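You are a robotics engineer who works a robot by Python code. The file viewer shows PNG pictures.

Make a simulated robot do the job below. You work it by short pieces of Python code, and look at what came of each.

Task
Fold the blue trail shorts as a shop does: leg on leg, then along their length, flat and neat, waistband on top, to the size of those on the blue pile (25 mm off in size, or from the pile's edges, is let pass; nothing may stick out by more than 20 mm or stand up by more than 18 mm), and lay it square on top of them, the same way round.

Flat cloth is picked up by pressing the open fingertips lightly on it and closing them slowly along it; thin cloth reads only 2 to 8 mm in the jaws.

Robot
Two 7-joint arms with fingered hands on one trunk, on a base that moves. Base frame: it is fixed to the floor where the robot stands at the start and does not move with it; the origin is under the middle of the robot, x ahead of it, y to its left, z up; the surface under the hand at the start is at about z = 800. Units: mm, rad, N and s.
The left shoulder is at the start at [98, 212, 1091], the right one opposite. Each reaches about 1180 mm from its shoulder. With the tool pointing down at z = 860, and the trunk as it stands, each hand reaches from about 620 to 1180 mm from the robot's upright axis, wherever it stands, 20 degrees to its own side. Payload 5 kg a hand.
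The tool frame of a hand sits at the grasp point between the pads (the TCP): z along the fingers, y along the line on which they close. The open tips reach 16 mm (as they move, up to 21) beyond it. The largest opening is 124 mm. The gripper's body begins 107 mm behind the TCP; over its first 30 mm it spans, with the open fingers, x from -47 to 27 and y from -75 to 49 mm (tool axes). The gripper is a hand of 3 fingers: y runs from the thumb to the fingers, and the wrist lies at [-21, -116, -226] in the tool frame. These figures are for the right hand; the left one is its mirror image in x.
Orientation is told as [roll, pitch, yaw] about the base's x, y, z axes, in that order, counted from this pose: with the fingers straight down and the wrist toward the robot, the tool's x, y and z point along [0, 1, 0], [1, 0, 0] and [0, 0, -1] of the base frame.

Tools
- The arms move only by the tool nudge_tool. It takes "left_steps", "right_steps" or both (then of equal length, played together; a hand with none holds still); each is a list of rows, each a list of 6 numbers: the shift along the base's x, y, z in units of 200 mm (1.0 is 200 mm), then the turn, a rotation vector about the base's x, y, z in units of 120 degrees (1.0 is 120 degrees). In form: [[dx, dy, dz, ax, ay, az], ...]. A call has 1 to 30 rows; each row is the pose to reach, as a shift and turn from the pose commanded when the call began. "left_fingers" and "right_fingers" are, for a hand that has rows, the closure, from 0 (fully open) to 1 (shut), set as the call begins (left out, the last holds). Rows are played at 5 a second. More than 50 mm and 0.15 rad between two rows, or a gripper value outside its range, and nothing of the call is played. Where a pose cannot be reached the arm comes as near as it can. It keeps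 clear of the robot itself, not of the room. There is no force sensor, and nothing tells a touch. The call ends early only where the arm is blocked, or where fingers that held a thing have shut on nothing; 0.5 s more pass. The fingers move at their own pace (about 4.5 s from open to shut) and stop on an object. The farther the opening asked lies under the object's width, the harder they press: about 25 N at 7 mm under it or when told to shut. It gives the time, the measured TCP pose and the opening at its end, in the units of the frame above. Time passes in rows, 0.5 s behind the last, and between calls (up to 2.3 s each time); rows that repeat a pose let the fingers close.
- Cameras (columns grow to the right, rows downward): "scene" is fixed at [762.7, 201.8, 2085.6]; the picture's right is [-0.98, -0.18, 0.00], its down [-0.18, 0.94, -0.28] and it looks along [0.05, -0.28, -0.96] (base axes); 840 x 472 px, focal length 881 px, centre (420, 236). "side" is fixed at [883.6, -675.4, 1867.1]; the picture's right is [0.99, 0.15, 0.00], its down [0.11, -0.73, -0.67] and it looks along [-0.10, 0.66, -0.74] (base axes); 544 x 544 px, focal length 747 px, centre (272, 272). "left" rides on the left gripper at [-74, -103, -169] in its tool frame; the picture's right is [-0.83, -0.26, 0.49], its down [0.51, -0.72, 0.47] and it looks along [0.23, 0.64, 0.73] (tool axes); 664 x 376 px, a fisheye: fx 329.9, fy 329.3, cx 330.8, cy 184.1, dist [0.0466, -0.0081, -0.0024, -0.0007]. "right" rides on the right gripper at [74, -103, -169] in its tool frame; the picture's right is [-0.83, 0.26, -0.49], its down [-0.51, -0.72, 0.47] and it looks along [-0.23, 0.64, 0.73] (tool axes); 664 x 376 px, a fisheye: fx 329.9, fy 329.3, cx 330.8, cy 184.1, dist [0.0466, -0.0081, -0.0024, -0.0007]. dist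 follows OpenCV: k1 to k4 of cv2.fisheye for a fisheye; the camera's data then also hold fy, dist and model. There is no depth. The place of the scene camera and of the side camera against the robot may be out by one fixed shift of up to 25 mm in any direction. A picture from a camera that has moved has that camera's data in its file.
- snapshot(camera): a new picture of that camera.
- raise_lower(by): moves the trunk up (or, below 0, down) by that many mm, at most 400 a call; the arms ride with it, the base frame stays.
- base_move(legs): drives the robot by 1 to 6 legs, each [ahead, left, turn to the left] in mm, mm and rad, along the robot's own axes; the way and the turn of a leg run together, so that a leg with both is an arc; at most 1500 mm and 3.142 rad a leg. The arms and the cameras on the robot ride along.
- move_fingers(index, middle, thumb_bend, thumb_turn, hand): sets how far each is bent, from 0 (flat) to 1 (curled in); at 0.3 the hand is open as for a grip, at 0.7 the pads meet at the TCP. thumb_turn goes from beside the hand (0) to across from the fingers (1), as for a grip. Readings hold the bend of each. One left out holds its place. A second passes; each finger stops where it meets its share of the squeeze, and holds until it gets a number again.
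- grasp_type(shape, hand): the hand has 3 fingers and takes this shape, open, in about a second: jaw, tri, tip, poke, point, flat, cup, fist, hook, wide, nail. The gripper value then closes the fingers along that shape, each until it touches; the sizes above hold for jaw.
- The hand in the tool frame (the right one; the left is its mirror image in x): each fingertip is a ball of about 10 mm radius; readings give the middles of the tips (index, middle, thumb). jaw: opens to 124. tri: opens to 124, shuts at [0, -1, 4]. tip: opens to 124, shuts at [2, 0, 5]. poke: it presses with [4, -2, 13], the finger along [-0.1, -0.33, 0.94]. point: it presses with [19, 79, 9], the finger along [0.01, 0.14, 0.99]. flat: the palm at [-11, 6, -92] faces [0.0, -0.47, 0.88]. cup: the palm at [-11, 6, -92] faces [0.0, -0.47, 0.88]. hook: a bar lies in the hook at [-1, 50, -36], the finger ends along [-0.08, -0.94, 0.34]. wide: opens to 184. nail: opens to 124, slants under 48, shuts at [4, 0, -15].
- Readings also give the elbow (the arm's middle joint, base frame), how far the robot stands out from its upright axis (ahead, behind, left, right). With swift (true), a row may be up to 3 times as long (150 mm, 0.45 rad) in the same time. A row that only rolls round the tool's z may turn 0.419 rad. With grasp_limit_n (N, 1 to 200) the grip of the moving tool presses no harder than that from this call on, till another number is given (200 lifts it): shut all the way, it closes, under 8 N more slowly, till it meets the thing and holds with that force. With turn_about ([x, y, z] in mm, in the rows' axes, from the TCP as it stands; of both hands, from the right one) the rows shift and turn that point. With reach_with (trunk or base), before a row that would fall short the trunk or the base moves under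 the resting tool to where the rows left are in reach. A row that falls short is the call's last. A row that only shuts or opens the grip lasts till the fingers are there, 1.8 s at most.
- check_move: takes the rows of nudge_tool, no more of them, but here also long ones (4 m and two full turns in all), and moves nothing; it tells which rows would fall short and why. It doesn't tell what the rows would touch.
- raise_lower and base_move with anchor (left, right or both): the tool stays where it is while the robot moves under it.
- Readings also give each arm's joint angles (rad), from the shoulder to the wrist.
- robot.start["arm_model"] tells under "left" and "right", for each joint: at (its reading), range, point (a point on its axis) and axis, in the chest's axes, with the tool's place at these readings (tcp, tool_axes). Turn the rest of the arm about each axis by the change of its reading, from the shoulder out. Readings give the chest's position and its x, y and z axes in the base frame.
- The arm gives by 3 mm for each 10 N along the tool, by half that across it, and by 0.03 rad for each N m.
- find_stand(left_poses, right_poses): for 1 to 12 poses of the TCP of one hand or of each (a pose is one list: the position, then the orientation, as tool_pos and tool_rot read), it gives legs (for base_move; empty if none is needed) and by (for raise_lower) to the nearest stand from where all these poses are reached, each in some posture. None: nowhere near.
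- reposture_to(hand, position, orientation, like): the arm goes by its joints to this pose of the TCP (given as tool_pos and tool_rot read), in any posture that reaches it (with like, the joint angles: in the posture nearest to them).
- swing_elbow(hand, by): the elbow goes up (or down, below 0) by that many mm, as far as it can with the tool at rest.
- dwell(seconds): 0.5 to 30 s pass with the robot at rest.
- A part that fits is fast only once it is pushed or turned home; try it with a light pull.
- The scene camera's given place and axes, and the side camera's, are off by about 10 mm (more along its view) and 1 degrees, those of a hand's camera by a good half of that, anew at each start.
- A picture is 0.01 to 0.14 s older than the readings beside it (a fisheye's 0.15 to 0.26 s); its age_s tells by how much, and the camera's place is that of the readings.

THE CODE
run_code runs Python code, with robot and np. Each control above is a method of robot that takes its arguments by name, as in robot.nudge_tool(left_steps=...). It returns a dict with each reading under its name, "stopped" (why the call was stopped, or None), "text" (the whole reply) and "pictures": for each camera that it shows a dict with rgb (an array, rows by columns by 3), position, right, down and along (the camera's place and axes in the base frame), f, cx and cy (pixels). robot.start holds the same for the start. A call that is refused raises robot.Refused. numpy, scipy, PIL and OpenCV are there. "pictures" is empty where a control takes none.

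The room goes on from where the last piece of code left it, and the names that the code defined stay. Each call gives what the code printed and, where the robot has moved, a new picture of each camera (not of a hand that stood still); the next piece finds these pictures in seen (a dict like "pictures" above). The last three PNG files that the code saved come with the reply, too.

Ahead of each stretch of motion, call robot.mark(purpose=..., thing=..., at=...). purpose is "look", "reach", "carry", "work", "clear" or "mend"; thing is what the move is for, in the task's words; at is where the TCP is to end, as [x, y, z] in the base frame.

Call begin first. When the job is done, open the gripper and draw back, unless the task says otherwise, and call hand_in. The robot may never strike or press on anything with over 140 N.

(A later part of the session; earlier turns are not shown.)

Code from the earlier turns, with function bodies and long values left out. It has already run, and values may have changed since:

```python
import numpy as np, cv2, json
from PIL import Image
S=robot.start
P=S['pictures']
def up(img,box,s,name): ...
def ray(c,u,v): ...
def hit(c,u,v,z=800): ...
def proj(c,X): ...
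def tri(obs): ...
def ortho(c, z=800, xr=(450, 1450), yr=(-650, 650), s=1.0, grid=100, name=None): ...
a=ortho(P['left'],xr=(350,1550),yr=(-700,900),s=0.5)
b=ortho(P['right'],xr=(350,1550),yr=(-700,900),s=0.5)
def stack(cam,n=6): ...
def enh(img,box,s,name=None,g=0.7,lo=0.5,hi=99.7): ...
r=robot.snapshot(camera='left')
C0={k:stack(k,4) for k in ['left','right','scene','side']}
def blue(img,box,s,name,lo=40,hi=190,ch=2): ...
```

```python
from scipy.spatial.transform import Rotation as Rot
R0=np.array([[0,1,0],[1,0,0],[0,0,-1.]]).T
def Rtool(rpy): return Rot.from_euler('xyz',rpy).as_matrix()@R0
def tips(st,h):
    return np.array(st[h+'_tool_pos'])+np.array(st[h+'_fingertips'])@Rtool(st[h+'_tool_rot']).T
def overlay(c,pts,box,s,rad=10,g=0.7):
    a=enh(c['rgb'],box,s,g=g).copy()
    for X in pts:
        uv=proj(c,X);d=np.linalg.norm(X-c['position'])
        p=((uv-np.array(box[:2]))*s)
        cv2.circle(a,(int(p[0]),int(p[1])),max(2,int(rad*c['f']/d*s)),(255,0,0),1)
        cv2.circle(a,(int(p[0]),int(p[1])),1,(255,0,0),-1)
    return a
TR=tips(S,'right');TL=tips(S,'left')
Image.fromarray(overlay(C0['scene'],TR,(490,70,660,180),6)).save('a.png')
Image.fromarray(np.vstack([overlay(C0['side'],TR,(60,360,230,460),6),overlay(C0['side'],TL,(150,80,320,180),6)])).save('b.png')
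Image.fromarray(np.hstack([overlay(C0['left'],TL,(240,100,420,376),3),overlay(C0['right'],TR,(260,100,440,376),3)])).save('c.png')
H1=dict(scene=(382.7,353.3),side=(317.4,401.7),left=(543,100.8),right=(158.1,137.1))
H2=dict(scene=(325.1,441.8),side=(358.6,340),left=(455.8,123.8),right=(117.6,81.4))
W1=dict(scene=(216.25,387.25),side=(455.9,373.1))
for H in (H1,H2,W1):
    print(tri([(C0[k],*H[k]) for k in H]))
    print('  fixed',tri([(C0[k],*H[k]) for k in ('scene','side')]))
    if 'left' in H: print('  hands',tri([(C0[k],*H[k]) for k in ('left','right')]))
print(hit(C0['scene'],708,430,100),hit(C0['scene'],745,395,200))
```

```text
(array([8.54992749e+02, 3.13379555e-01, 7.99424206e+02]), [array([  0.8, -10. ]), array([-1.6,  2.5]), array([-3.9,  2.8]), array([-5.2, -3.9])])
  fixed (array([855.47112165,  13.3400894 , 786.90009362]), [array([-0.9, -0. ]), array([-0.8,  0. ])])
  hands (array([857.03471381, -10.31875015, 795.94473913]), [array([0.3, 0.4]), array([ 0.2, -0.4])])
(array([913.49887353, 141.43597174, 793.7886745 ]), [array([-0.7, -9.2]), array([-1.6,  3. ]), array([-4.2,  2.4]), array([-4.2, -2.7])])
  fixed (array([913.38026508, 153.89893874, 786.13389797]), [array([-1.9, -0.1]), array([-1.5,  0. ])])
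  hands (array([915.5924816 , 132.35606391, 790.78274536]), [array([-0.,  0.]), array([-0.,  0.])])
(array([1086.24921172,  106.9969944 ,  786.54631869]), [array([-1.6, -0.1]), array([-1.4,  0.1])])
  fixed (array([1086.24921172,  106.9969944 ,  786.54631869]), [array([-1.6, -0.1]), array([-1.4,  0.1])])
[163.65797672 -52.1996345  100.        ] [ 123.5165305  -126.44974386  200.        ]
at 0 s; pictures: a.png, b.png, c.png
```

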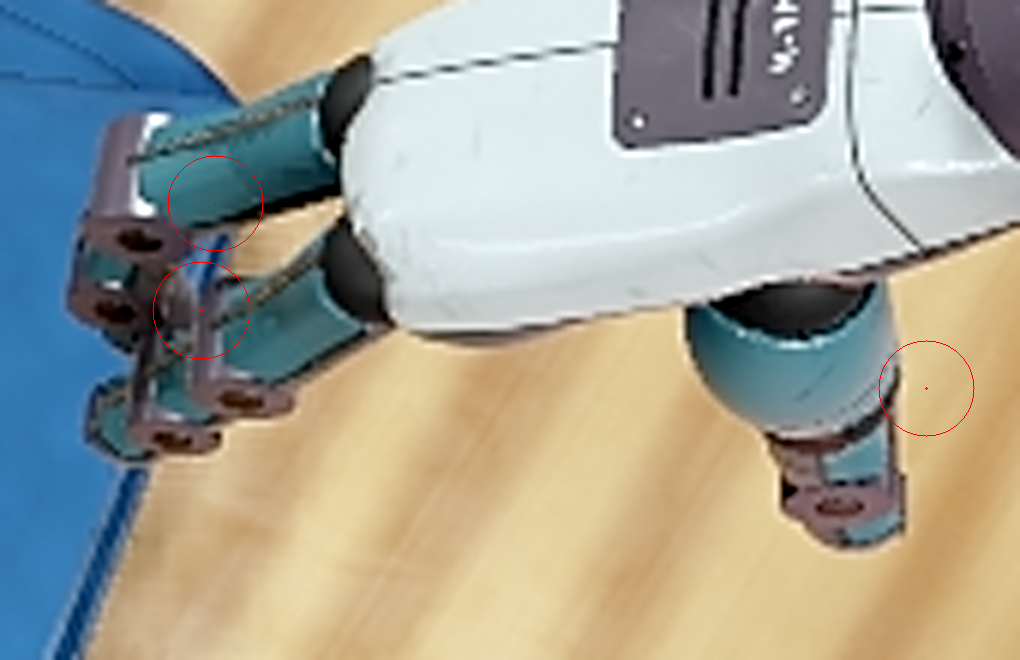

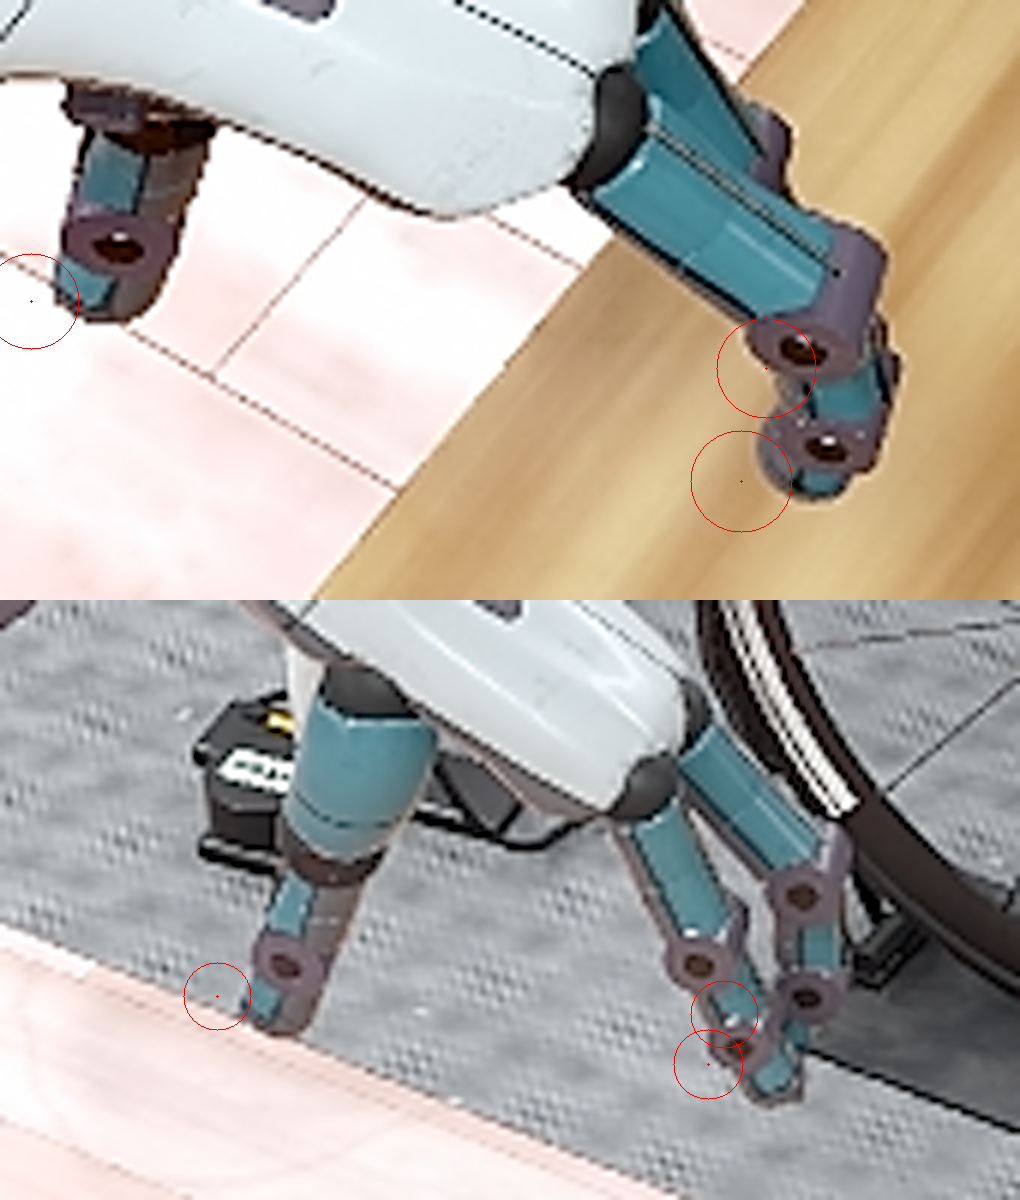

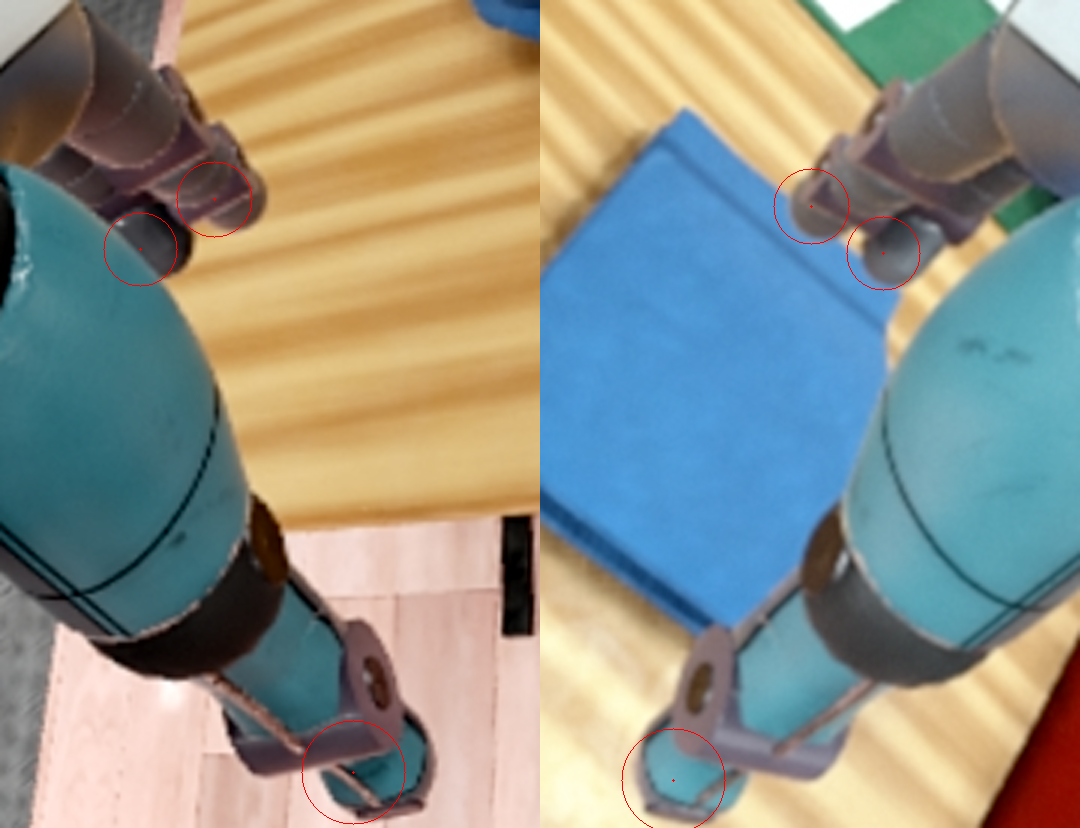

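```python
def crop(c,ctr,half=20,s=10,g=0.7):
    x0,y0=int(ctr[0]-half),int(ctr[1]-half)
    im=cv2.copyMakeBorder(c['rgb'],60,60,60,60,cv2.BORDER_CONSTANT)
    a=im[y0+60:y0+60+2*half,x0+60:x0+60+2*half].astype(np.float32)
    a=cv2.resize(a,None,fx=s,fy=s,interpolation=cv2.INTER_CUBIC)
    a=(np.clip(a/255,0,1)**g*255).astype(np.uint8).copy()
    for i in range(0,2*half):
        if (x0+i)%10==0:
            cv2.line(a,(i*s,0),(i*s,8),(255,0,0),1);cv2.putText(a,str(x0+i),(i*s+2,18),0,0.4,(255,0,0),1)
        if (y0+i)%10==0:
            cv2.line(a,(0,i*s),(8,i*s),(255,0,0),1);cv2.putText(a,str(y0+i),(8,i*s+4),0,0.4,(255,0,0),1)
    return a
def sheet(L,n,name):
    while len(L)%n: L.append(np.zeros_like(L[0]))
    Image.fromarray(np.vstack([np.hstack(L[i:i+n]) for i in range(0,len(L),n)])).save(name)
sheet([crop(C0['scene'],(310,186)),crop(C0['scene'],(470,240)),crop(C0['side'],(238,490)),
       crop(C0['right'],(228,238)),crop(C0['right'],(308,140)),crop(C0['left'],(578,15)),
       crop(C0['left'],(650,78)),crop(C0['side'],(333,192)),crop(C0['left'],(316,38))],3,'a.png')
```

```text
at 0 s; pictures: a.png
```

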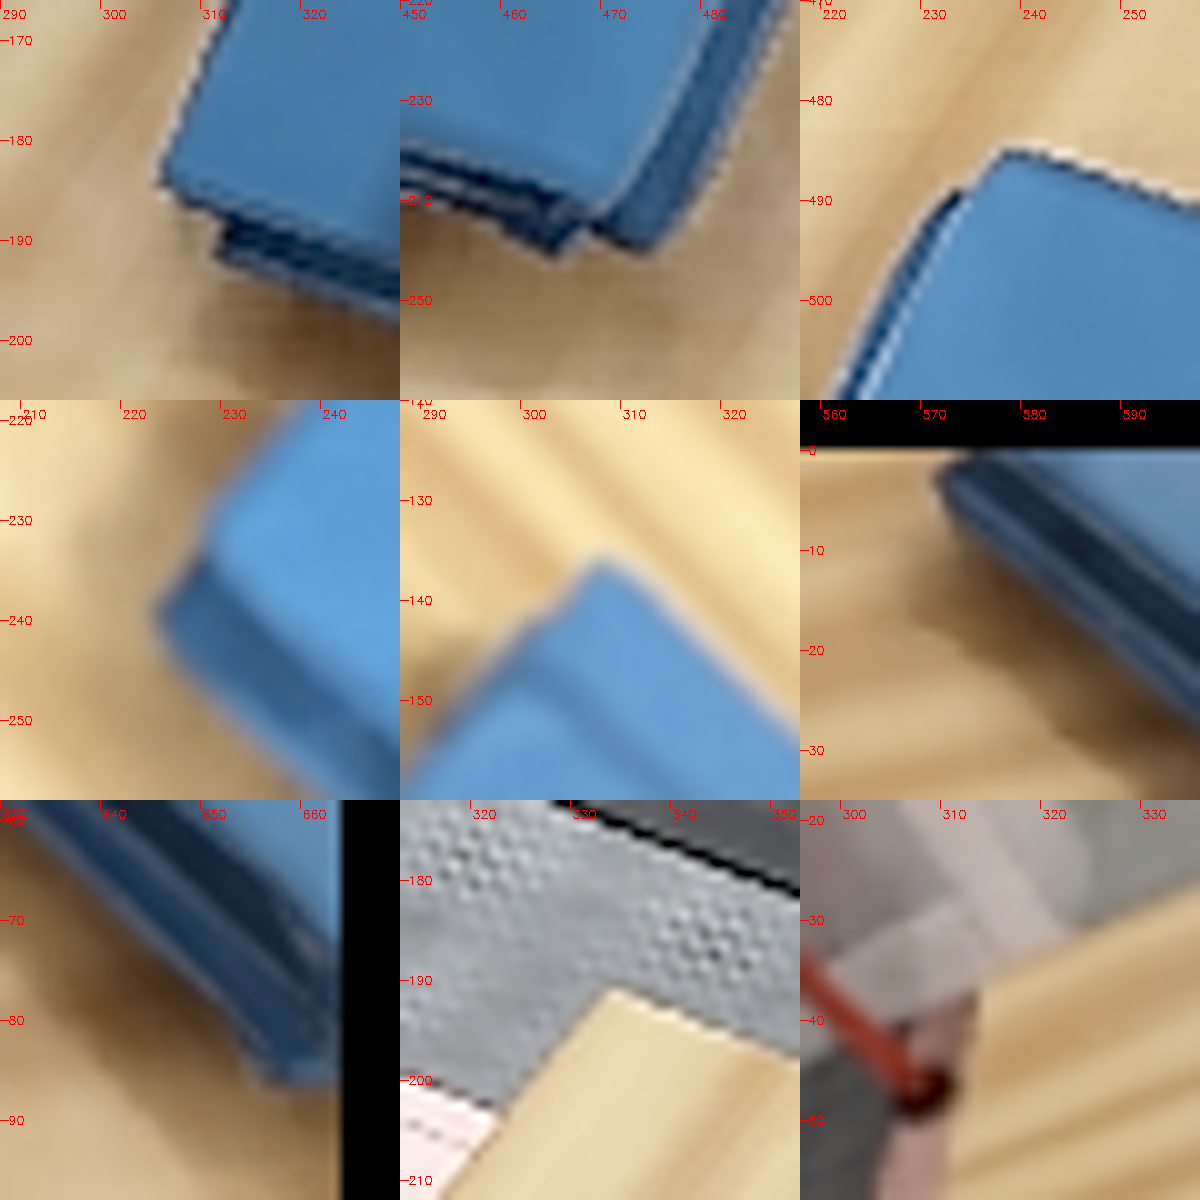

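```python
from scipy.optimize import least_squares
from scipy.ndimage import map_coordinates, gaussian_filter1d
th0=np.radians(-22);A0=np.array([np.cos(th0),np.sin(th0),0]);B0=np.array([-np.sin(th0),np.cos(th0),0])
def edge_pts(c,p0,dirv,nrm,ts,feat,sign,w=30):
    out=[]
    img=c['rgb'].astype(float);F=feat(img)
    for t in ts:
        ss=np.arange(-w,w,0.5)
        X=p0+t*dirv+ss[:,None]*nrm
        uv=proj(c,X)
        if uv.min()<2 or uv[:,0].max()>img.shape[1]-3 or uv[:,1].max()>img.shape[0]-3: continue
        v=map_coordinates(F,[uv[:,1]-.5,uv[:,0]-.5],order=1)
        g=sign*gaussian_filter1d(v,3,order=1);i=np.argmax(g)
        out.append((uv[i],ss[i],t))
    return out
yel=lambda im:(im[...,1]-im[...,2])/(im.sum(-1)+30)
red=lambda im:(im[...,0])
Z=np.array([0,0,800.])
E={}
for k,ts in dict(scene=range(0,380,40),side=list(range(-60,170,40))+list(range(340,790,50)),left=range(280,640,40),right=range(80,480,40)).items():
    e=edge_pts(C0[k],Z+556*A0,B0,A0,ts,yel,1);E[('near',k)]=e;print(k,[(t,s) for _,s,t in e])
for k,ts in dict(scene=range(-20,620,50),left=range(560,760,40),right=range(250,560,40)).items():
    e=edge_pts(C0[k],Z+1245*A0,B0,A0,ts,lambda im:(im[...,0]-im[...,2]),-1,w=40);E[('far',k)]=e;print(k,[(t,s) for _,s,t in e])
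for k,ts in dict(side=range(600,1000,50),left=range(1000,1240,40)).items():
    e=edge_pts(C0[k],Z+800*B0,A0,B0,ts,yel,-1,w=35);E[('leftedge',k)]=e;print(k,[(t,s) for _,s,t in e])
```

```text
scene [(0, np.float64(-0.5)), (40, np.float64(-0.5)), (80, np.float64(0.0)), (120, np.float64(-0.5)), (160, np.float64(0.0)), (200, np.float64(0.5)), (240, np.float64(0.0)), (280, np.float64(-0.5)), (320, np.float64(0.0)), (360, np.float64(0.0))]
side [(-60, np.float64(7.5)), (-20, np.float64(8.0)), (20, np.float64(8.5)), (60, np.float64(9.5)), (100, np.float64(9.5)), (140, np.float64(10.0)), (340, np.float64(13.0)), (390, np.float64(13.5)), (440, np.float64(14.0)), (490, np.float64(14.0)), (540, np.float64(14.5)), (590, np.float64(15.0)), (640, np.float64(16.0)), (690, np.float64(16.5)), (740, np.float64(17.0))]
left [(280, np.float64(-5.0)), (320, np.float64(-5.0)), (360, np.float64(-4.0)), (400, np.float64(-4.5)), (440, np.float64(-4.0)), (480, np.float64(-3.5)), (520, np.float64(-3.5)), (560, np.float64(-6.5)), (600, np.float64(-2.5))]
right [(80, np.float64(5.0)), (120, np.float64(6.0)), (160, np.float64(7.0)), (200, np.float64(7.0)), (240, np.float64(7.0)), (280, np.float64(8.0)), (320, np.float64(8.5)), (360, np.float64(8.5))]
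scene [(-20, np.float64(-3.0)), (30, np.float64(-2.5)), (80, np.float64(-1.5)), (130, np.float64(-1.0)), (180, np.float64(0.0)), (230, np.float64(0.0)), (280, np.float64(0.5)), (330, np.float64(1.0)), (380, np.float64(1.0)), (430, np.float64(1.5)), (480, np.float64(2.0)), (530, np.float64(2.5)), (580, np.float64(3.0))]
left [(600, np.float64(14.0)), (640, np.float64(14.5)), (680, np.float64(15.5)), (720, np.float64(16.0))]
right [(250, np.float64(7.5)), (290, np.float64(9.5)), (330, np.float64(9.5)), (370, np.float64(10.0)), (410, np.float64(9.0)), (450, np.float64(10.0)), (490, np.float64(11.0)), (530, np.float64(10.5))]
side [(600, np.float64(10.0)), (650, np.float64(9.5)), (700, np.float64(9.5)), (750, np.float64(8.5)), (800, np.float64(6.5)), (850, np.float64(6.5)), (900, np.float64(6.5)), (950, np.float64(2.0))]
left [(1000, np.float64(2.0)), (1040, np.float64(1.5)), (1080, np.float64(1.5)), (1120, np.float64(0.0)), (1160, np.float64(3.0)), (1200, np.float64(11.5))]
at 0 s; pictures: none, as the robot has not moved
```

```python
CAMS=['scene','side','left','right']
def corr(c,k,par):
    # par: dict k-> 6 (shift, rotvec) in the camera's own axes
    M=np.array([c['right'],c['down'],c['along']],float).T
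    U,_,Vt=np.linalg.svd(M);M=U@Vt
    p=par[k];d=dict(c)
    d['position']=np.array(c['position'])+M@p[:3]
    M2=M@Rot.from_rotvec(p[3:]).as_matrix()
    d['right'],d['down'],d['along']=M2.T
    return d
meta=lambda c:{a:b for a,b in c.items() if a!='rgb'}
M0={k:meta(C0[k]) for k in CAMS}
KNOWN=[('scene',M0['scene'],TR[0],(510.3,140),2.5),('scene',M0['scene'],TR[2],(633.3,155),2.5),
 ('side',M0['side'],TR[2],(77.5,406.7),2.5),('side',M0['side'],TR[1],(194.2,436.3),2.5),('side',M0['side'],TL[2],(196.3,147.5),2),('side',M0['side'],TL[0],(278.7,159.2),2),
 ('left',M0['left'],TL[0],(318.3,166.7),1.5),('left',M0['left'],TL[1],(293.3,181.7),1.5),('left',M0['left'],TL[2],(366.7,355),3),
 ('right',M0['right'],TR[0],(354,168.3),1.5),('right',M0['right'],TR[1],(377.7,184),1.5),('right',M0['right'],TR[2],(310,357.3),3)]
FREE=[[(k,M0[k],H[k]) for k in H] for H in (H1,H2,W1,dict(scene=(305.8,184),right=(308.5,135.3)),dict(scene=(469.5,241),side=(238.5,485),right=(228.5,232)))]
LINES=[(n,k,M0[k],uv) for (n,k),e in E.items() for uv,s,t in e]
def fit(zprior=(800,5)):
    X0=[tri([(c,*uv) for k,c,uv in F])[0] for F in FREE]
    x0=np.concatenate([np.zeros(24+3),[800,th0,560,1250,803],np.ravel(X0)])
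    def res(x):
        par={k:x[6*i:6*i+6] for i,k in enumerate(CAMS)};sh=x[24:27];z,th,an,af,bl=x[27:32];XX=x[32:].reshape(-1,3)
        r=[sh/15,[(z-zprior[0])/zprior[1]]]
        for k in CAMS:
            M=np.array([M0[k]['right'],M0[k]['down'],M0[k]['along']])
            if k in('scene','side'): r+=[(par[k][:3]-M@sh)/[6,6,10],par[k][3:]/0.012]
            else: r+=[par[k][:3]/4,par[k][3:]/0.008]
        for k,c,X,uv,sg in KNOWN: r.append((proj(corr(c,k,par),X)-uv)/sg)
        for F,X in zip(FREE,XX):
            for k,c,uv in F: r.append((proj(corr(c,k,par),X)-uv)/1.0)
        a=np.array([np.cos(th),np.sin(th),0]);b=np.array([-np.sin(th),np.cos(th),0])
        cc={}
        for n,k,c,uv in LINES:
            if id(c) not in cc: cc[id(c)]=corr(c,k,par)
            p=hit(cc[id(c)],*uv,z)
            r.append([({'near':p@a-an,'far':p@a-af,'leftedge':p@b-bl}[n])/(3 if k in('scene','side') else 5)])
        return np.concatenate(r)
    s=least_squares(res,x0,loss='soft_l1',x_scale='jac')
    x=s.x;par={k:x[6*i:6*i+6] for i,k in enumerate(CAMS)}
    np.set_printoptions(suppress=True,precision=3,linewidth=150)
    print('cost',s.cost,'shift',x[24:27],'table',x[27:32]);print(par);print(x[32:].reshape(-1,3))
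    print([ (k,np.round(proj(corr(c,k,par),X)-uv,1)) for k,c,X,uv,sg in KNOWN])
    return par,x[27:32]
PAR,TAB=fit()
K0={k:corr(C0[k],k,PAR) for k in CAMS}
ortho(K0['scene'],z=830,xr=(650,1150),yr=(-560,260),s=1.5,grid=50,name='a.png');
```

```text
cost 14.598609365996367 shift [-1.92  -7.964 20.493] table [ 791.529   -0.388  551.562 1259.336  813.377]
{'scene': array([  4.733, -13.577, -22.605,   0.006,   0.004,  -0.001]), 'side': array([ -2.212,  -7.627, -22.423,  -0.006,  -0.009,  -0.006]), 'left': array([-6.208, -1.639, -1.179, -0.008,  0.007,  0.003]), 'right': array([-0.29 ,  1.187, -5.532,  0.004, -0.012,  0.002])}
[[ 847.143   -3.778  805.541]
 [ 903.99   137.636  802.458]
 [1077.008   90.578  805.993]
 [1012.447 -234.201  834.453]
 [ 748.328 -189.66   838.732]]
[('scene', array([3.3, 0.6])), ('scene', array([-1.7, -1.5])), ('side', array([ 1.8, -0.1])), ('side', array([-0.2,  0.5])), ('side', array([ 0.5, -0.1])), ('side', array([-1.5, -0.2])), ('left', array([-0.9, -0.7])), ('left', array([-0.7,  0.8])), ('left', array([0.6, 0.6])), ('right', array([0.3, 0.9])), ('right', array([0.3, 0.5])), ('right', array([-0.4, -2.3]))]
at 0 s; pictures: a.png
```

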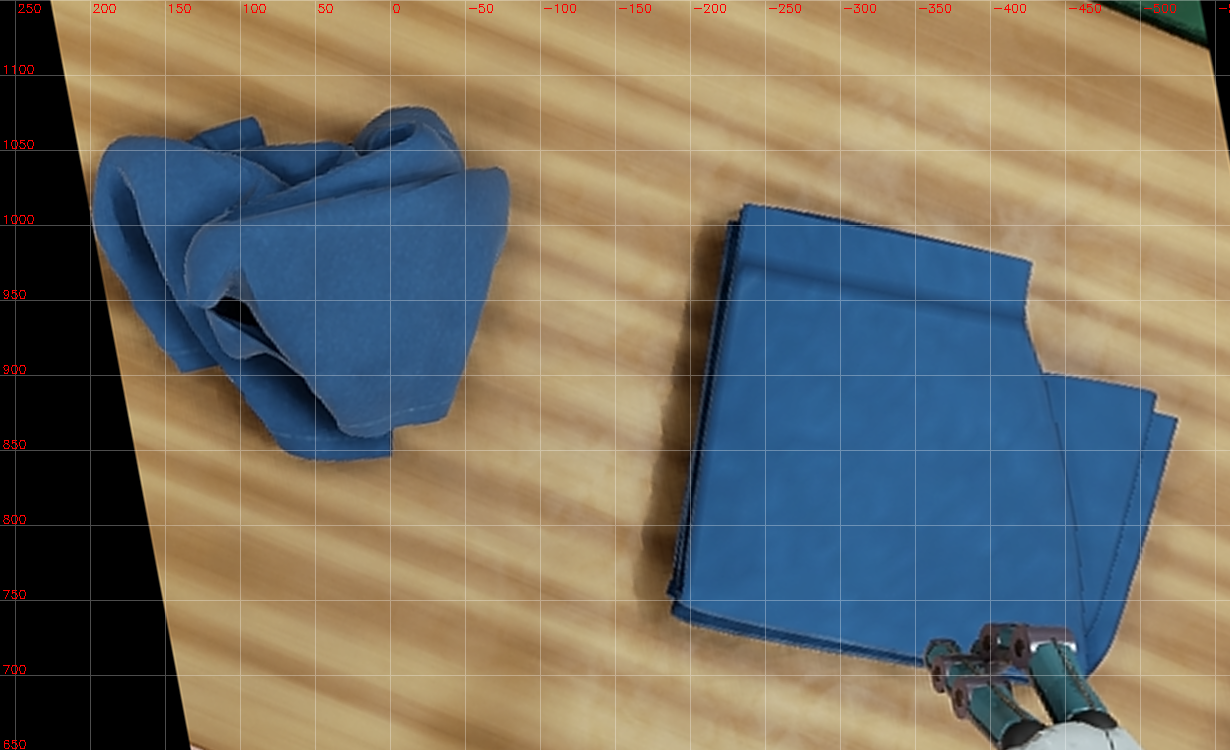

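```python
def T2(a,b,K=K0): 
    X,r=tri([(K['scene'],*a),(K['side'],*b)]);return np.round(X,1),r
sa=lambda x,y:(205+x/8,285+y/8); sb=lambda x,y:(400+x/8,310+y/8)
print('F1 tip',T2(sa(275,490),sb(345,625)))
print('band seam at side',T2(sa(108,1045),sb(383,345)))
print('edge under F1',T2(sa(200,792),sb(360,532)))
print('F2 notch',T2(sa(372,735),sb(240,335)))
print('peak',T2((200+540/5.5,270+850/5.5),(310+495/7,300+95/7)))
print('right tip',T2((200+375/5.5,270+60/5.5),(310+862/7,300+1110/7)))
print('hemA',T2((200+935/5.5,270+305/5.5),(310+165/7,300+885/7)))
print('floor things',hit(K0['left'],130,350,300),hit(K0['left'],412,300,20),hit(K0['side'],345,170,0),hit(K0['side'],215,110,50))
ia=ortho(K0['scene'],z=805,xr=(990,1120),yr=(-40,200),s=4.5,grid=20)
ib=ortho(K0['side'],z=805,xr=(990,1120),yr=(-40,200),s=4.5,grid=20)
Image.fromarray((255*(np.vstack([ia,ib])/255)**0.6).astype(np.uint8)).save('a.png')
print(robot.find_stand(left_poses=[[1070,105,815,0,0,-1.24],[930,180,1480,-0.7,0,-0.39]]))
```

```text
F1 tip (array([1049.5,   30.2,  843.7]), [array([0.3, 0. ]), array([ 0.2, -0. ])])
band seam at side (array([1062.9,  129.9,  807.9]), [array([0.3, 0. ]), array([ 0.3, -0. ])])
edge under F1 (array([1058.8,   82. ,  803.8]), [array([0.2, 0. ]), array([ 0.2, -0. ])])
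F2 notch (array([1018.2,   73.6,  878.6]), [array([-2.3, -0.3]), array([-2. ,  0.1])])
peak (array([934.1, 126.1, 898.7]), [array([-0.4, -0. ]), array([-0.3,  0. ])])
right tip (array([1040.3,  -80.1,  805.9]), [array([-0.3, -0. ]), array([-0.3,  0. ])])
hemA (array([876.4, -42.8, 797.3]), [array([-1.3, -0.1]), array([-1.2, -0. ])])
floor things [1092.975 1900.061  300.   ] [902.359 478.908  20.   ] [ 799.48  1552.427    0.   ] [ 238.953 1784.983   50.   ]
{'stopped': None, 'text': 'legs: [[300.0, 75.0, 0.0]]\nby: 0.0', 'legs': [[300.0, 75.0, 0.0]], 'by': 0.0, 'pictures': {}}
at 0 s; pictures: scene, side, a.png
```

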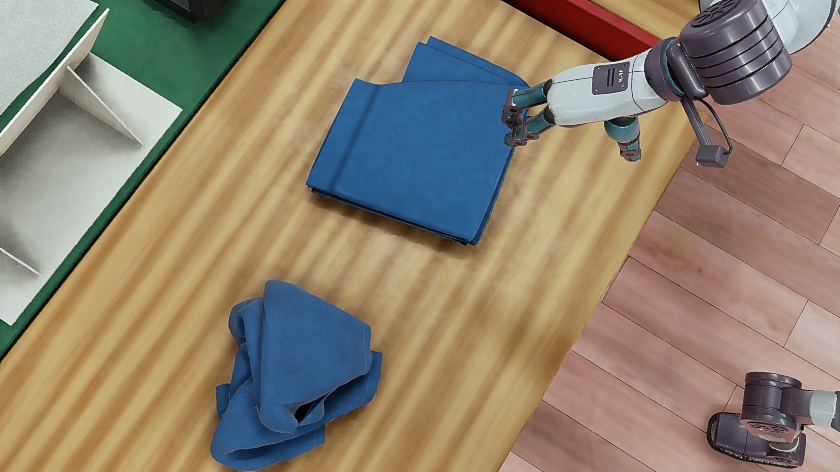

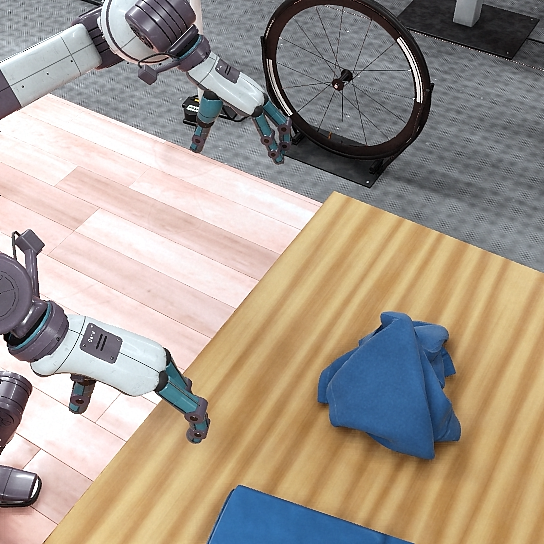

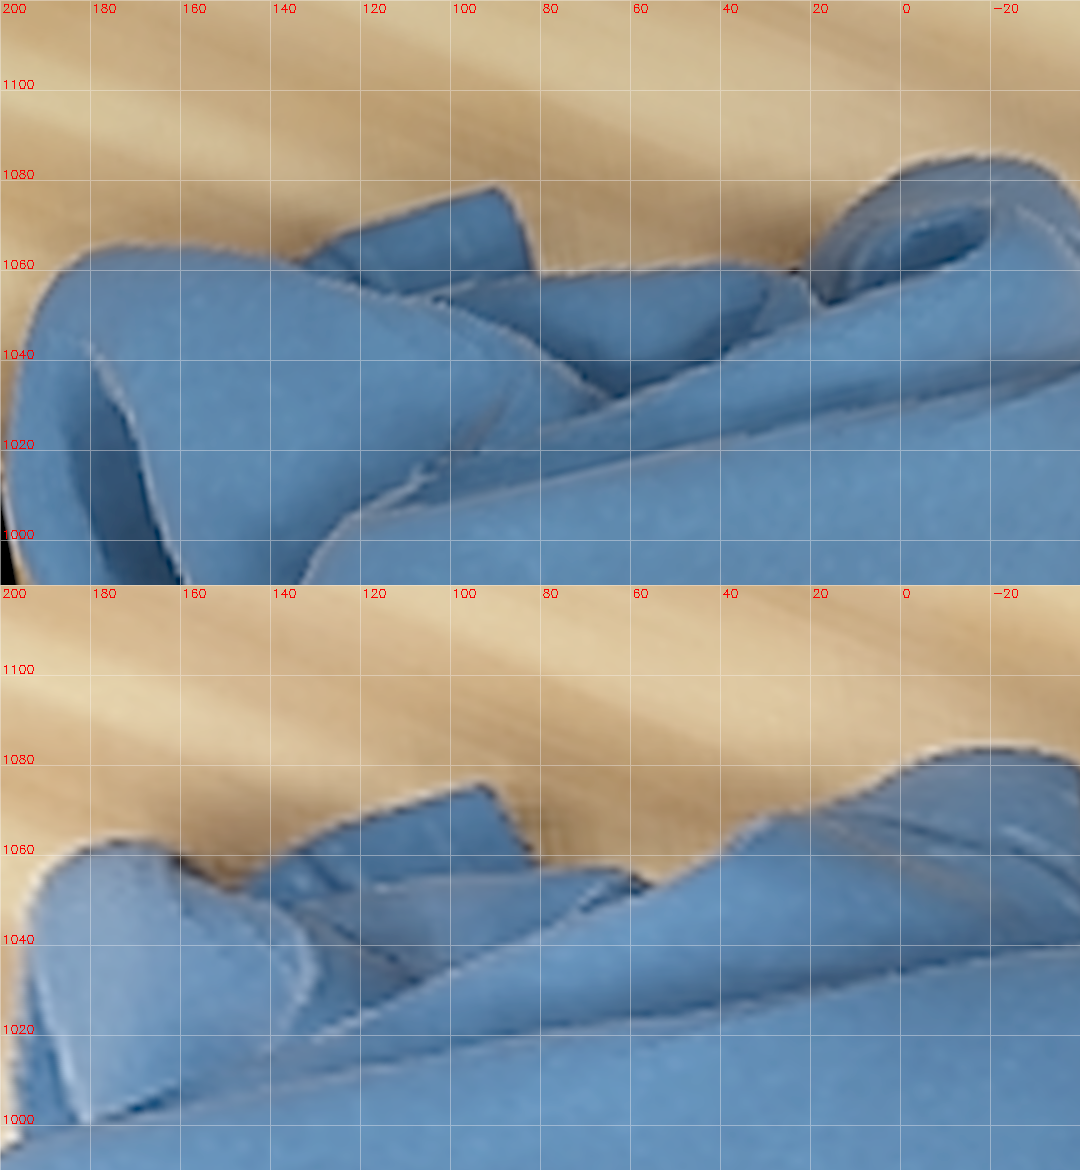

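```python
AM=S['arm_model']
def fk(h,q):
    m=AM[h];R=np.eye(3);t=np.zeros(3);pts=[]
    for i in range(7):
        p=np.array(m['point'][i]);ax=np.array(m['axis'][i]);ax=ax/np.linalg.norm(ax)
        pts.append(R@p+t)
        Ri=Rot.from_rotvec(ax*(q[i]-m['at'][i])).as_matrix()
        t=t+R@(p-Ri@p);R=R@Ri
    return R@np.array(m['tcp'])+t,R@np.array(m['tool_axes']).T,np.array(pts)
CH_P=np.array(S['chest position'])-[-1.4,-2.4,0];CH_R=np.array(S['chest axes']).T
def Rz(a): return Rot.from_euler('z',a).as_matrix()
def ik(h,pos,R,base,q0=None,dz=0,w=0.02):
    Rb=Rz(base[2]);Rc=Rb@CH_R;pc=np.array([base[0],base[1],dz])+Rb@CH_P
    pt=Rc.T@(np.array(pos)-pc);Rt=Rc.T@R
    m=AM[h];lo,hi=np.array(m['range']).T
    q0=np.array(m['at'] if q0 is None else q0)
    def res(q):
        p,Rq,_=fk(h,q)
        return np.concatenate([(p-pt)/5,Rot.from_matrix(Rq@Rt.T).as_rotvec()/0.02,(q-q0)*w*10])
    s=least_squares(res,np.clip(q0,lo+0.06,hi-0.06),bounds=(lo+0.05,hi-0.05))
    p,Rq,pts=fk(h,s.x)
    return s.x,np.linalg.norm(p-pt),np.linalg.norm(Rot.from_matrix(Rq@Rt.T).as_rotvec()),pts@Rc.T+pc
TH=TAB[1];A0=np.array([np.cos(TH),np.sin(TH),0]);B0=np.array([-np.sin(TH),np.cos(TH),0]);UZ=np.array([0,0,1.])
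def ab(a,b,z=0): return a*A0+b*B0+z*UZ
def toab(p): p=np.asarray(p,float);return np.round([p@A0,p@B0,p[2]],1)
def RT(yaw=0,pitch=0,roll=0): # degrees, in table frame
    return Rz(TH)@Rtool(np.radians([roll,pitch,yaw]))
def test(h,L,base_ab,dz=0):
    b=ab(base_ab[0],base_ab[1]);base=(b[0],b[1],TH+np.radians(base_ab[2]));q=None
    for p,R in L:
        q,e,er,pts=ik(h,ab(*p),R,base,q,dz)
        print(h,p,'err %.0f %.2f'%(e,er),np.round(q,2),'elbow',toab(pts[3]).round())
for B in [(100,430,0),(180,430,0)]:
    print(B)
    test('left',[((945,505,815),RT(-50)),((900,520,1100),RT(-30,0,-20)),((850,520,1450),RT(0,0,-45)),((850,520,1450),RT(0,-40,-45)),((680,660,1320),RT(0,-20,0)),((1100,660,815),RT(0))],B)
    test('right',[((850,430,1100),RT(0,0,60)),((850,430,1100),RT(0,0,90)),((680,280,1320),RT(0,-20,0)),((1100,280,815),RT(0))],B)
```

```text
(100, 430, 0)
left (945, 505, 815) err 0 0.00 [ 1.74  0.62 -1.    1.61  1.23 -1.21 -0.05] elbow [572. 899. 930.]
left (900, 520, 1100) err 0 0.00 [ 2.02  0.66 -0.83  1.63  1.49 -1.48  0.49] elbow [ 593.  916. 1046.]
left (850, 520, 1450) err 0 0.00 [ 2.45  0.58 -0.71  1.45  1.5  -1.62  1.21] elbow [ 594.  885. 1220.]
left (850, 520, 1450) err 0 0.00 [ 2.22  0.71 -0.62  1.84  1.14 -1.14  1.04] elbow [ 575.  940. 1129.]
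left (680, 660, 1320) err 0 0.00 [ 2.48  0.94 -0.78  2.16  1.33 -1.94  1.01] elbow [ 483. 1015. 1201.]
left (1100, 660, 815) err 0 0.00 [ 1.92  0.61 -1.18  1.26  0.91 -1.17  0.63] elbow [598. 892. 990.]
right (850, 430, 1100) err 0 0.00 [ 1.83  0.82 -0.87  2.04 -1.91  0.93 -1.62] elbow [ 530. -112.  989.]
right (850, 430, 1100) err 0 0.00 [ 1.48  0.79 -0.69  2.06 -1.99  0.49 -1.48] elbow [ 484. -103.  881.]
right (680, 280, 1320) err 0 0.00 [ 2.58  0.81 -0.9   2.16 -1.82  1.95 -1.98] elbow [ 517. -106. 1242.]
right (1100, 280, 815) err 0 0.00 [ 1.98  0.53 -1.3   1.25 -2.22  1.17 -2.39] elbow [ 621.    7. 1008.]
(180, 430, 0)
left (945, 505, 815) err 0 0.00 [ 1.7   0.73 -1.02  1.85  1.2  -1.21  0.1 ] elbow [619. 941. 927.]
left (900, 520, 1100) err 0 0.00 [ 2.    0.76 -0.82  1.86  1.53 -1.48  0.63] elbow [ 642.  955. 1044.]
left (850, 520, 1450) err 0 0.00 [ 2.47  0.66 -0.71  1.64  1.58 -1.64  1.35] elbow [ 650.  919. 1222.]
left (850, 520, 1450) err 0 0.00 [ 2.26  0.79 -0.61  2.    1.17 -1.2   1.18] elbow [ 627.  971. 1142.]
left (680, 660, 1320) err 0 0.00 [ 2.63  1.01 -0.81  2.27  1.51 -1.96  1.13] elbow [ 519. 1036. 1228.]
left (1100, 660, 815) err 0 0.00 [ 1.94  0.77 -1.3   1.55  0.93 -1.19  0.81] elbow [ 636.  954. 1008.]
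right (850, 430, 1100) err 0 0.00 [ 1.8   0.9  -0.84  2.24 -1.97  0.97 -1.46] elbow [ 581. -139.  991.]
right (850, 430, 1100) err 0 0.00 [ 1.37  0.85 -0.61  2.27 -2.16  0.54 -1.28] elbow [ 526. -125.  867.]
right (680, 280, 1320) err 0 0.00 [ 2.74  0.87 -0.95  2.27 -1.63  1.96 -1.85] elbow [ 552. -126. 1280.]
right (1100, 280, 815) err 0 0.00 [ 2.04  0.68 -1.44  1.55 -2.21  1.19 -2.19] elbow [ 669.  -53. 1033.]
at 0 s; pictures: none, as the robot has not moved
```

```python
from scipy.interpolate import PchipInterpolator, CubicSpline
from scipy.spatial.transform import Slerp
CMD={};ST=S;LOG=[]
def sync(st,hs=('left','right')):
    for h in hs: CMD[h]=(np.array(st[h+'_tool_pos'],float),Rtool(st[h+'_tool_rot']))
sync(S)
def show(st,hs=('left','right')):
    print('t',st['t'],'stopped',st['stopped'],'base',st['robot x, y, heading'],'chest',st['chest position'])
    for h in hs:
        Rm=Rtool(st[h+'_tool_rot']);p=np.array(st[h+'_tool_pos'])
        print(h,'pos',p,'ab',toab(p),'dev',np.round(p-CMD[h][0],1),np.round(Rot.from_matrix(Rm@CMD[h][1].T).as_rotvec(),3),'w',st[h+'_gripper_width'],'bend',st[h+'_bend'],'\n   tips',st[h+'_fingertips'],'q',np.round(st[h+'_joint angles'],2),'elbow',toab(st[h+'_elbow']).round())
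def ease(n,k=0.25):
    t=np.linspace(0,1,401);v=np.minimum(1,np.minimum(t,1-t)/k+0.05);s=np.cumsum(v);s=(s-s[0])/(s[-1]-s[0])
    return np.interp(np.arange(1,n+1)/n,t,s)
def path(h,wps,n,k=0.25,start=None):
    p0,Rs=CMD[h] if start is None else start
    ps=[p0]+[np.array(w[0],float) for w in wps];Rl=[Rs]
    for w in wps: Rl.append(Rl[-1] if w[1] is None else w[1])
    d=[max(np.linalg.norm(ps[i+1]-ps[i]),330*Rot.from_matrix(Rl[i+1]@Rl[i].T).magnitude(),1e-3) for i in range(len(wps))]
    u=np.concatenate([[0],np.cumsum(d)]);u/=u[-1]
    s=np.clip(ease(n,k),0,1)
    pp=PchipInterpolator(u,np.array(ps))(s);rr=Slerp(u,Rot.from_matrix(np.array(Rl)))(s).as_matrix()
    return list(zip(pp,rr))
def rows(h,poses):
    p0,Rs=CMD[h]
    return [list(map(float,np.concatenate([(p-p0)/200,Rot.from_matrix(R@Rs.T).as_rotvec()/np.radians(120)]))) for p,R in poses]
def kw_rows(L,Rr):
    n=max(len(L or []),len(Rr or []));kw={}
    for h,ps in (('left',L),('right',Rr)):
        if ps:
            ps=list(ps)+[ps[-1]]*(n-len(ps));kw[h+'_steps']=rows(h,ps)
    return kw
def chk(L=None,Rr=None):
    for h,ps in (('left',L),('right',Rr)):
        if ps:
            a=[CMD[h]]+list(ps)
            print(h,'max step',max(np.linalg.norm(a[i+1][0]-a[i][0]) for i in range(len(ps))).round(1),max(Rot.from_matrix(a[i+1][1]@a[i][1].T).magnitude() for i in range(len(ps))).round(3))
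    print(robot.check_move(**kw_rows(L,Rr))['text'])
def go(L=None,Rr=None,lf=None,rf=None,quiet=False,**k):
    global ST
    kw=kw_rows(L,Rr)
    if lf is not None: kw['left_fingers']=float(lf)
    if rf is not None: kw['right_fingers']=float(rf)
    st=robot.nudge_tool(**kw,**k);ST=st;LOG.append({a:b for a,b in st.items() if a!='pictures'})
    if L: CMD['left']=L[-1]
    if Rr: CMD['right']=Rr[-1]
    if not quiet or st['stopped']: show(st,[h for h,p in (('left',L),('right',Rr)) if p])
    if st['stopped']: print(st['text']);raise RuntimeError('stopped')
    return st
def leg_to(a,b,hdg):
    x,y,h=ST['robot x, y, heading'];T=ab(a,b);phi=TH+np.radians(hdg)-h
    d=Rz(-h)[:2,:2]@(T[:2]-[x,y])
    if abs(phi)>1e-4:
        M=np.array([[np.sin(phi),-(1-np.cos(phi))],[1-np.cos(phi),np.sin(phi)]])/phi;d=np.linalg.solve(M,d)
    return [float(d[0]),float(d[1]),float(phi)]
def cam(k,n=4): return corr(stack(k,n),k,PAR)
lg=leg_to(100,430,0);print(lg)
robot.mark(purpose='reach',thing='blue trail shorts',at=[float(v) for v in ab(757,740,1068)])
ST=robot.base_move(legs=[lg]);sync(ST);show(ST);print(ST['text'])
```

```text
[183.3581891478864, 407.7290843510856, -0.38933421732933876]
t 4.2 stopped None base [254.8, 364.9, -0.385] chest [330.3, 331.4, 1103.1]
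left pos [ 980.4  402.1 1068.1] ab [ 755.1  743.4 1068.1] dev [0. 0. 0.] [0. 0. 0.] w 123.8 bend [0.3, 0.3, 0.3, 0.97] 
   tips [[-9.0, 71.5, 3.2], [15.9, 72.5, 5.0], [0.1, -71.3, 1.9]] q [ 1.96  1.15 -0.78  2.15  1.26 -1.71  0.85] elbow [ 414. 1070. 1063.]
right pos [ 760.8 -114.9 1117.4] ab [ 747.7  181.7 1117.4] dev [0. 0. 0.] [0. 0. 0.] w 123.8 bend [0.3, 0.3, 0.3, 0.97] 
   tips [[8.4, 71.3, 4.1], [-15.6, 71.9, 4.9], [-0.1, -72.2, 1.9]] q [ 2.3   1.08 -1.07  2.13 -1.77  1.72 -2.16] elbow [ 450. -184. 1135.]
t: 4.2
left_tool_pos: [980.4, 402.1, 1068.1]
left_tool_rot: [-0.002, -0.004, -0.379]
left_gripper_width: 123.8
left_shape: jaw
left_bend: [0.3, 0.3, 0.3, 0.97]
left_fingertips: [[-9.0, 71.5, 3.2], [15.9, 72.5, 5.0], [0.1, -71.3, 1.9]]
left_joint angles: [1.955, 1.147, -0.778, 2.152, 1.265, -1.707, 0.853]
left_elbow: [788.9, 833.9, 1062.8]
right_tool_pos: [760.8, -114.9, 1117.4]
right_tool_rot: [-0.002, 0.007, -0.386]
right_gripper_width: 123.8
right_shape: jaw
right_bend: [0.3, 0.3, 0.3, 0.97]
right_fingertips: [[8.4, 71.3, 4.1], [-15.6, 71.9, 4.9], [-0.1, -72.2, 1.9]]
right_joint angles: [2.302, 1.075, -1.07, 2.135, -1.77, 1.719, -2.159]
right_elbow: [346.9, -341.1, 1135.1]
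trunk travel left (down, up): [-280.0, 283.0]
robot x, y, heading: [254.8, 364.9, -0.385]
stands out: [750.0, 300.0, 730.0, 710.0]
chest position: [330.3, 331.4, 1103.1]
chest axes: [[0.7506, -0.3045, -0.5865], [0.3763, 0.9265, 0.0006], [0.5432, -0.2211, 0.81]]
at 4 s; pictures: scene, right, left, side
```

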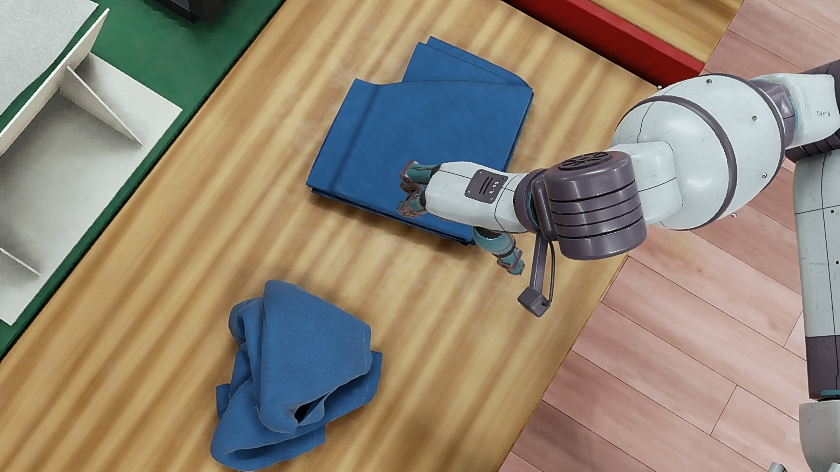

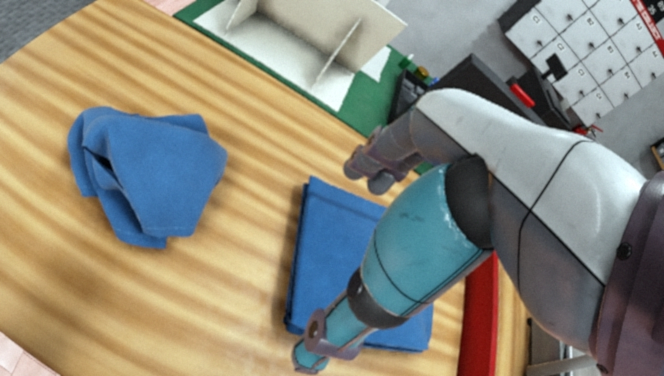

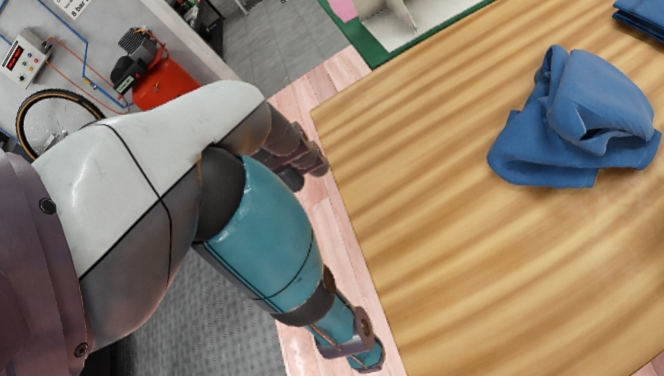

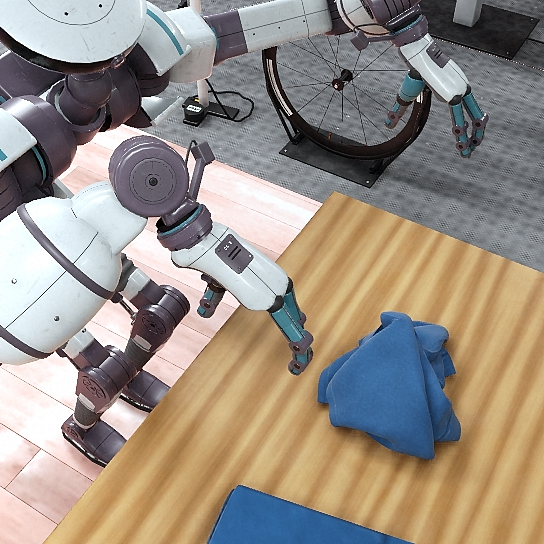

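```python
C1={k:stack(k,6) for k in CAMS};S1=ST
def RW(yaw,pitch=0,roll=0): return Rtool(np.radians([roll,pitch,yaw]))
L=path('left',[((1075,170,960),RW(-64)),((1092,130,850),RW(-72))],14)
chk(L)
robot.mark(purpose='reach',thing='waistband corner of the blue trail shorts',at=[1092,130,850])
go(L,lf=0.55);
C2={k:stack(k,6) for k in CAMS};S2=ST
K={k:corr(C2[k],k,PAR) for k in CAMS};T=tips(ST,'left')
Image.fromarray(overlay(K['side'],T,(400,260,520,420),7)).save('a.png')
Image.fromarray(overlay(K['scene'],T,(140,340,280,472),7)).save('b.png')
```

```text
Traceback (most recent call last):
  File "code12", line 5, in <module>
    chk(L)
    ~~~^^^
  File "code11", line 38, in chk
    print(h,'max step',max(np.linalg.norm(a[i+1][0]-a[i][0]) for i in range(len(ps))).round(1),max(Rot.from_matrix(a[i+1][1]@a[i][1].T).magnitude() for i in range(len(ps))).round(3))
                                                                                               ^^^^^^^^^^^^^^^^^^^^^^^^^^^^^^^^^^^^^^^^^^^^^^^^^^^^^^^^^^^^^^^^^^^^^^^^^^^^^^^^^^^
AttributeError: 'float' object has no attribute 'round'
at 4 s; pictures: none, as the robot has not moved
```

```python
def chk(L=None,Rr=None):
    for h,ps in (('left',L),('right',Rr)):
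        if ps:
            a=[CMD[h]]+list(ps)
            print(h,'max step %.1f %.3f'%(max(np.linalg.norm(a[i+1][0]-a[i][0]) for i in range(len(ps))),max(Rot.from_matrix(a[i+1][1]@a[i][1].T).magnitude() for i in range(len(ps)))))
    r=robot.check_move(**kw_rows(L,Rr));print(r['text']);return r
r=chk(L);print(r)
robot.mark(purpose='reach',thing='waistband corner of the blue trail shorts',at=[1092,130,850])
go(L,lf=0.55);
C2={k:stack(k,6) for k in CAMS};S2=ST
K={k:corr(C2[k],k,PAR) for k in CAMS};T=tips(ST,'left')
Image.fromarray(overlay(K['side'],T,(400,260,520,420),7)).save('a.png')
Image.fromarray(overlay(K['scene'],T,(140,340,280,472),7)).save('b.png')
```

```text
left max step 40.9 0.098
every row is in reach
left fingertips at the last pose, as now bent (base frame): [[1106.0, 60.0, 846.0], [1130.0, 67.0, 845.0], [1070.0, 199.0, 848.0]]
{'stopped': None, 'text': 'every row is in reach\nleft fingertips at the last pose, as now bent (base frame): [[1106.0, 60.0, 846.0], [1130.0, 67.0, 845.0], [1070.0, 199.0, 848.0]]', 'every row is in reach': '', 'left fingertips at the last pose, as now bent (base frame)': [[1106.0, 60.0, 846.0], [1130.0, 67.0, 845.0], [1070.0, 199.0, 848.0]], 'pictures': {}}
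t 7.4 stopped None base [254.9, 365.1, -0.385] chest [330.9, 332.2, 1103.3]
left pos [1092.3  130.7  849. ] ab [961.5 534.6 849. ] dev [ 0.3  0.7 -1. ] [-0.001  0.003  0.006] w 55.7 bend [0.52, 0.52, 0.53, 1.0] 
   tips [[-7.6, 38.1, 5.2], [14.3, 38.1, 4.5], [0.3, -38.9, 4.3]] q [ 1.78  0.63 -0.97  1.55  1.28 -1.25 -0.1 ] elbow [573. 904. 947.]
at 7 s; pictures: scene, left, side, a.png, b.png
```

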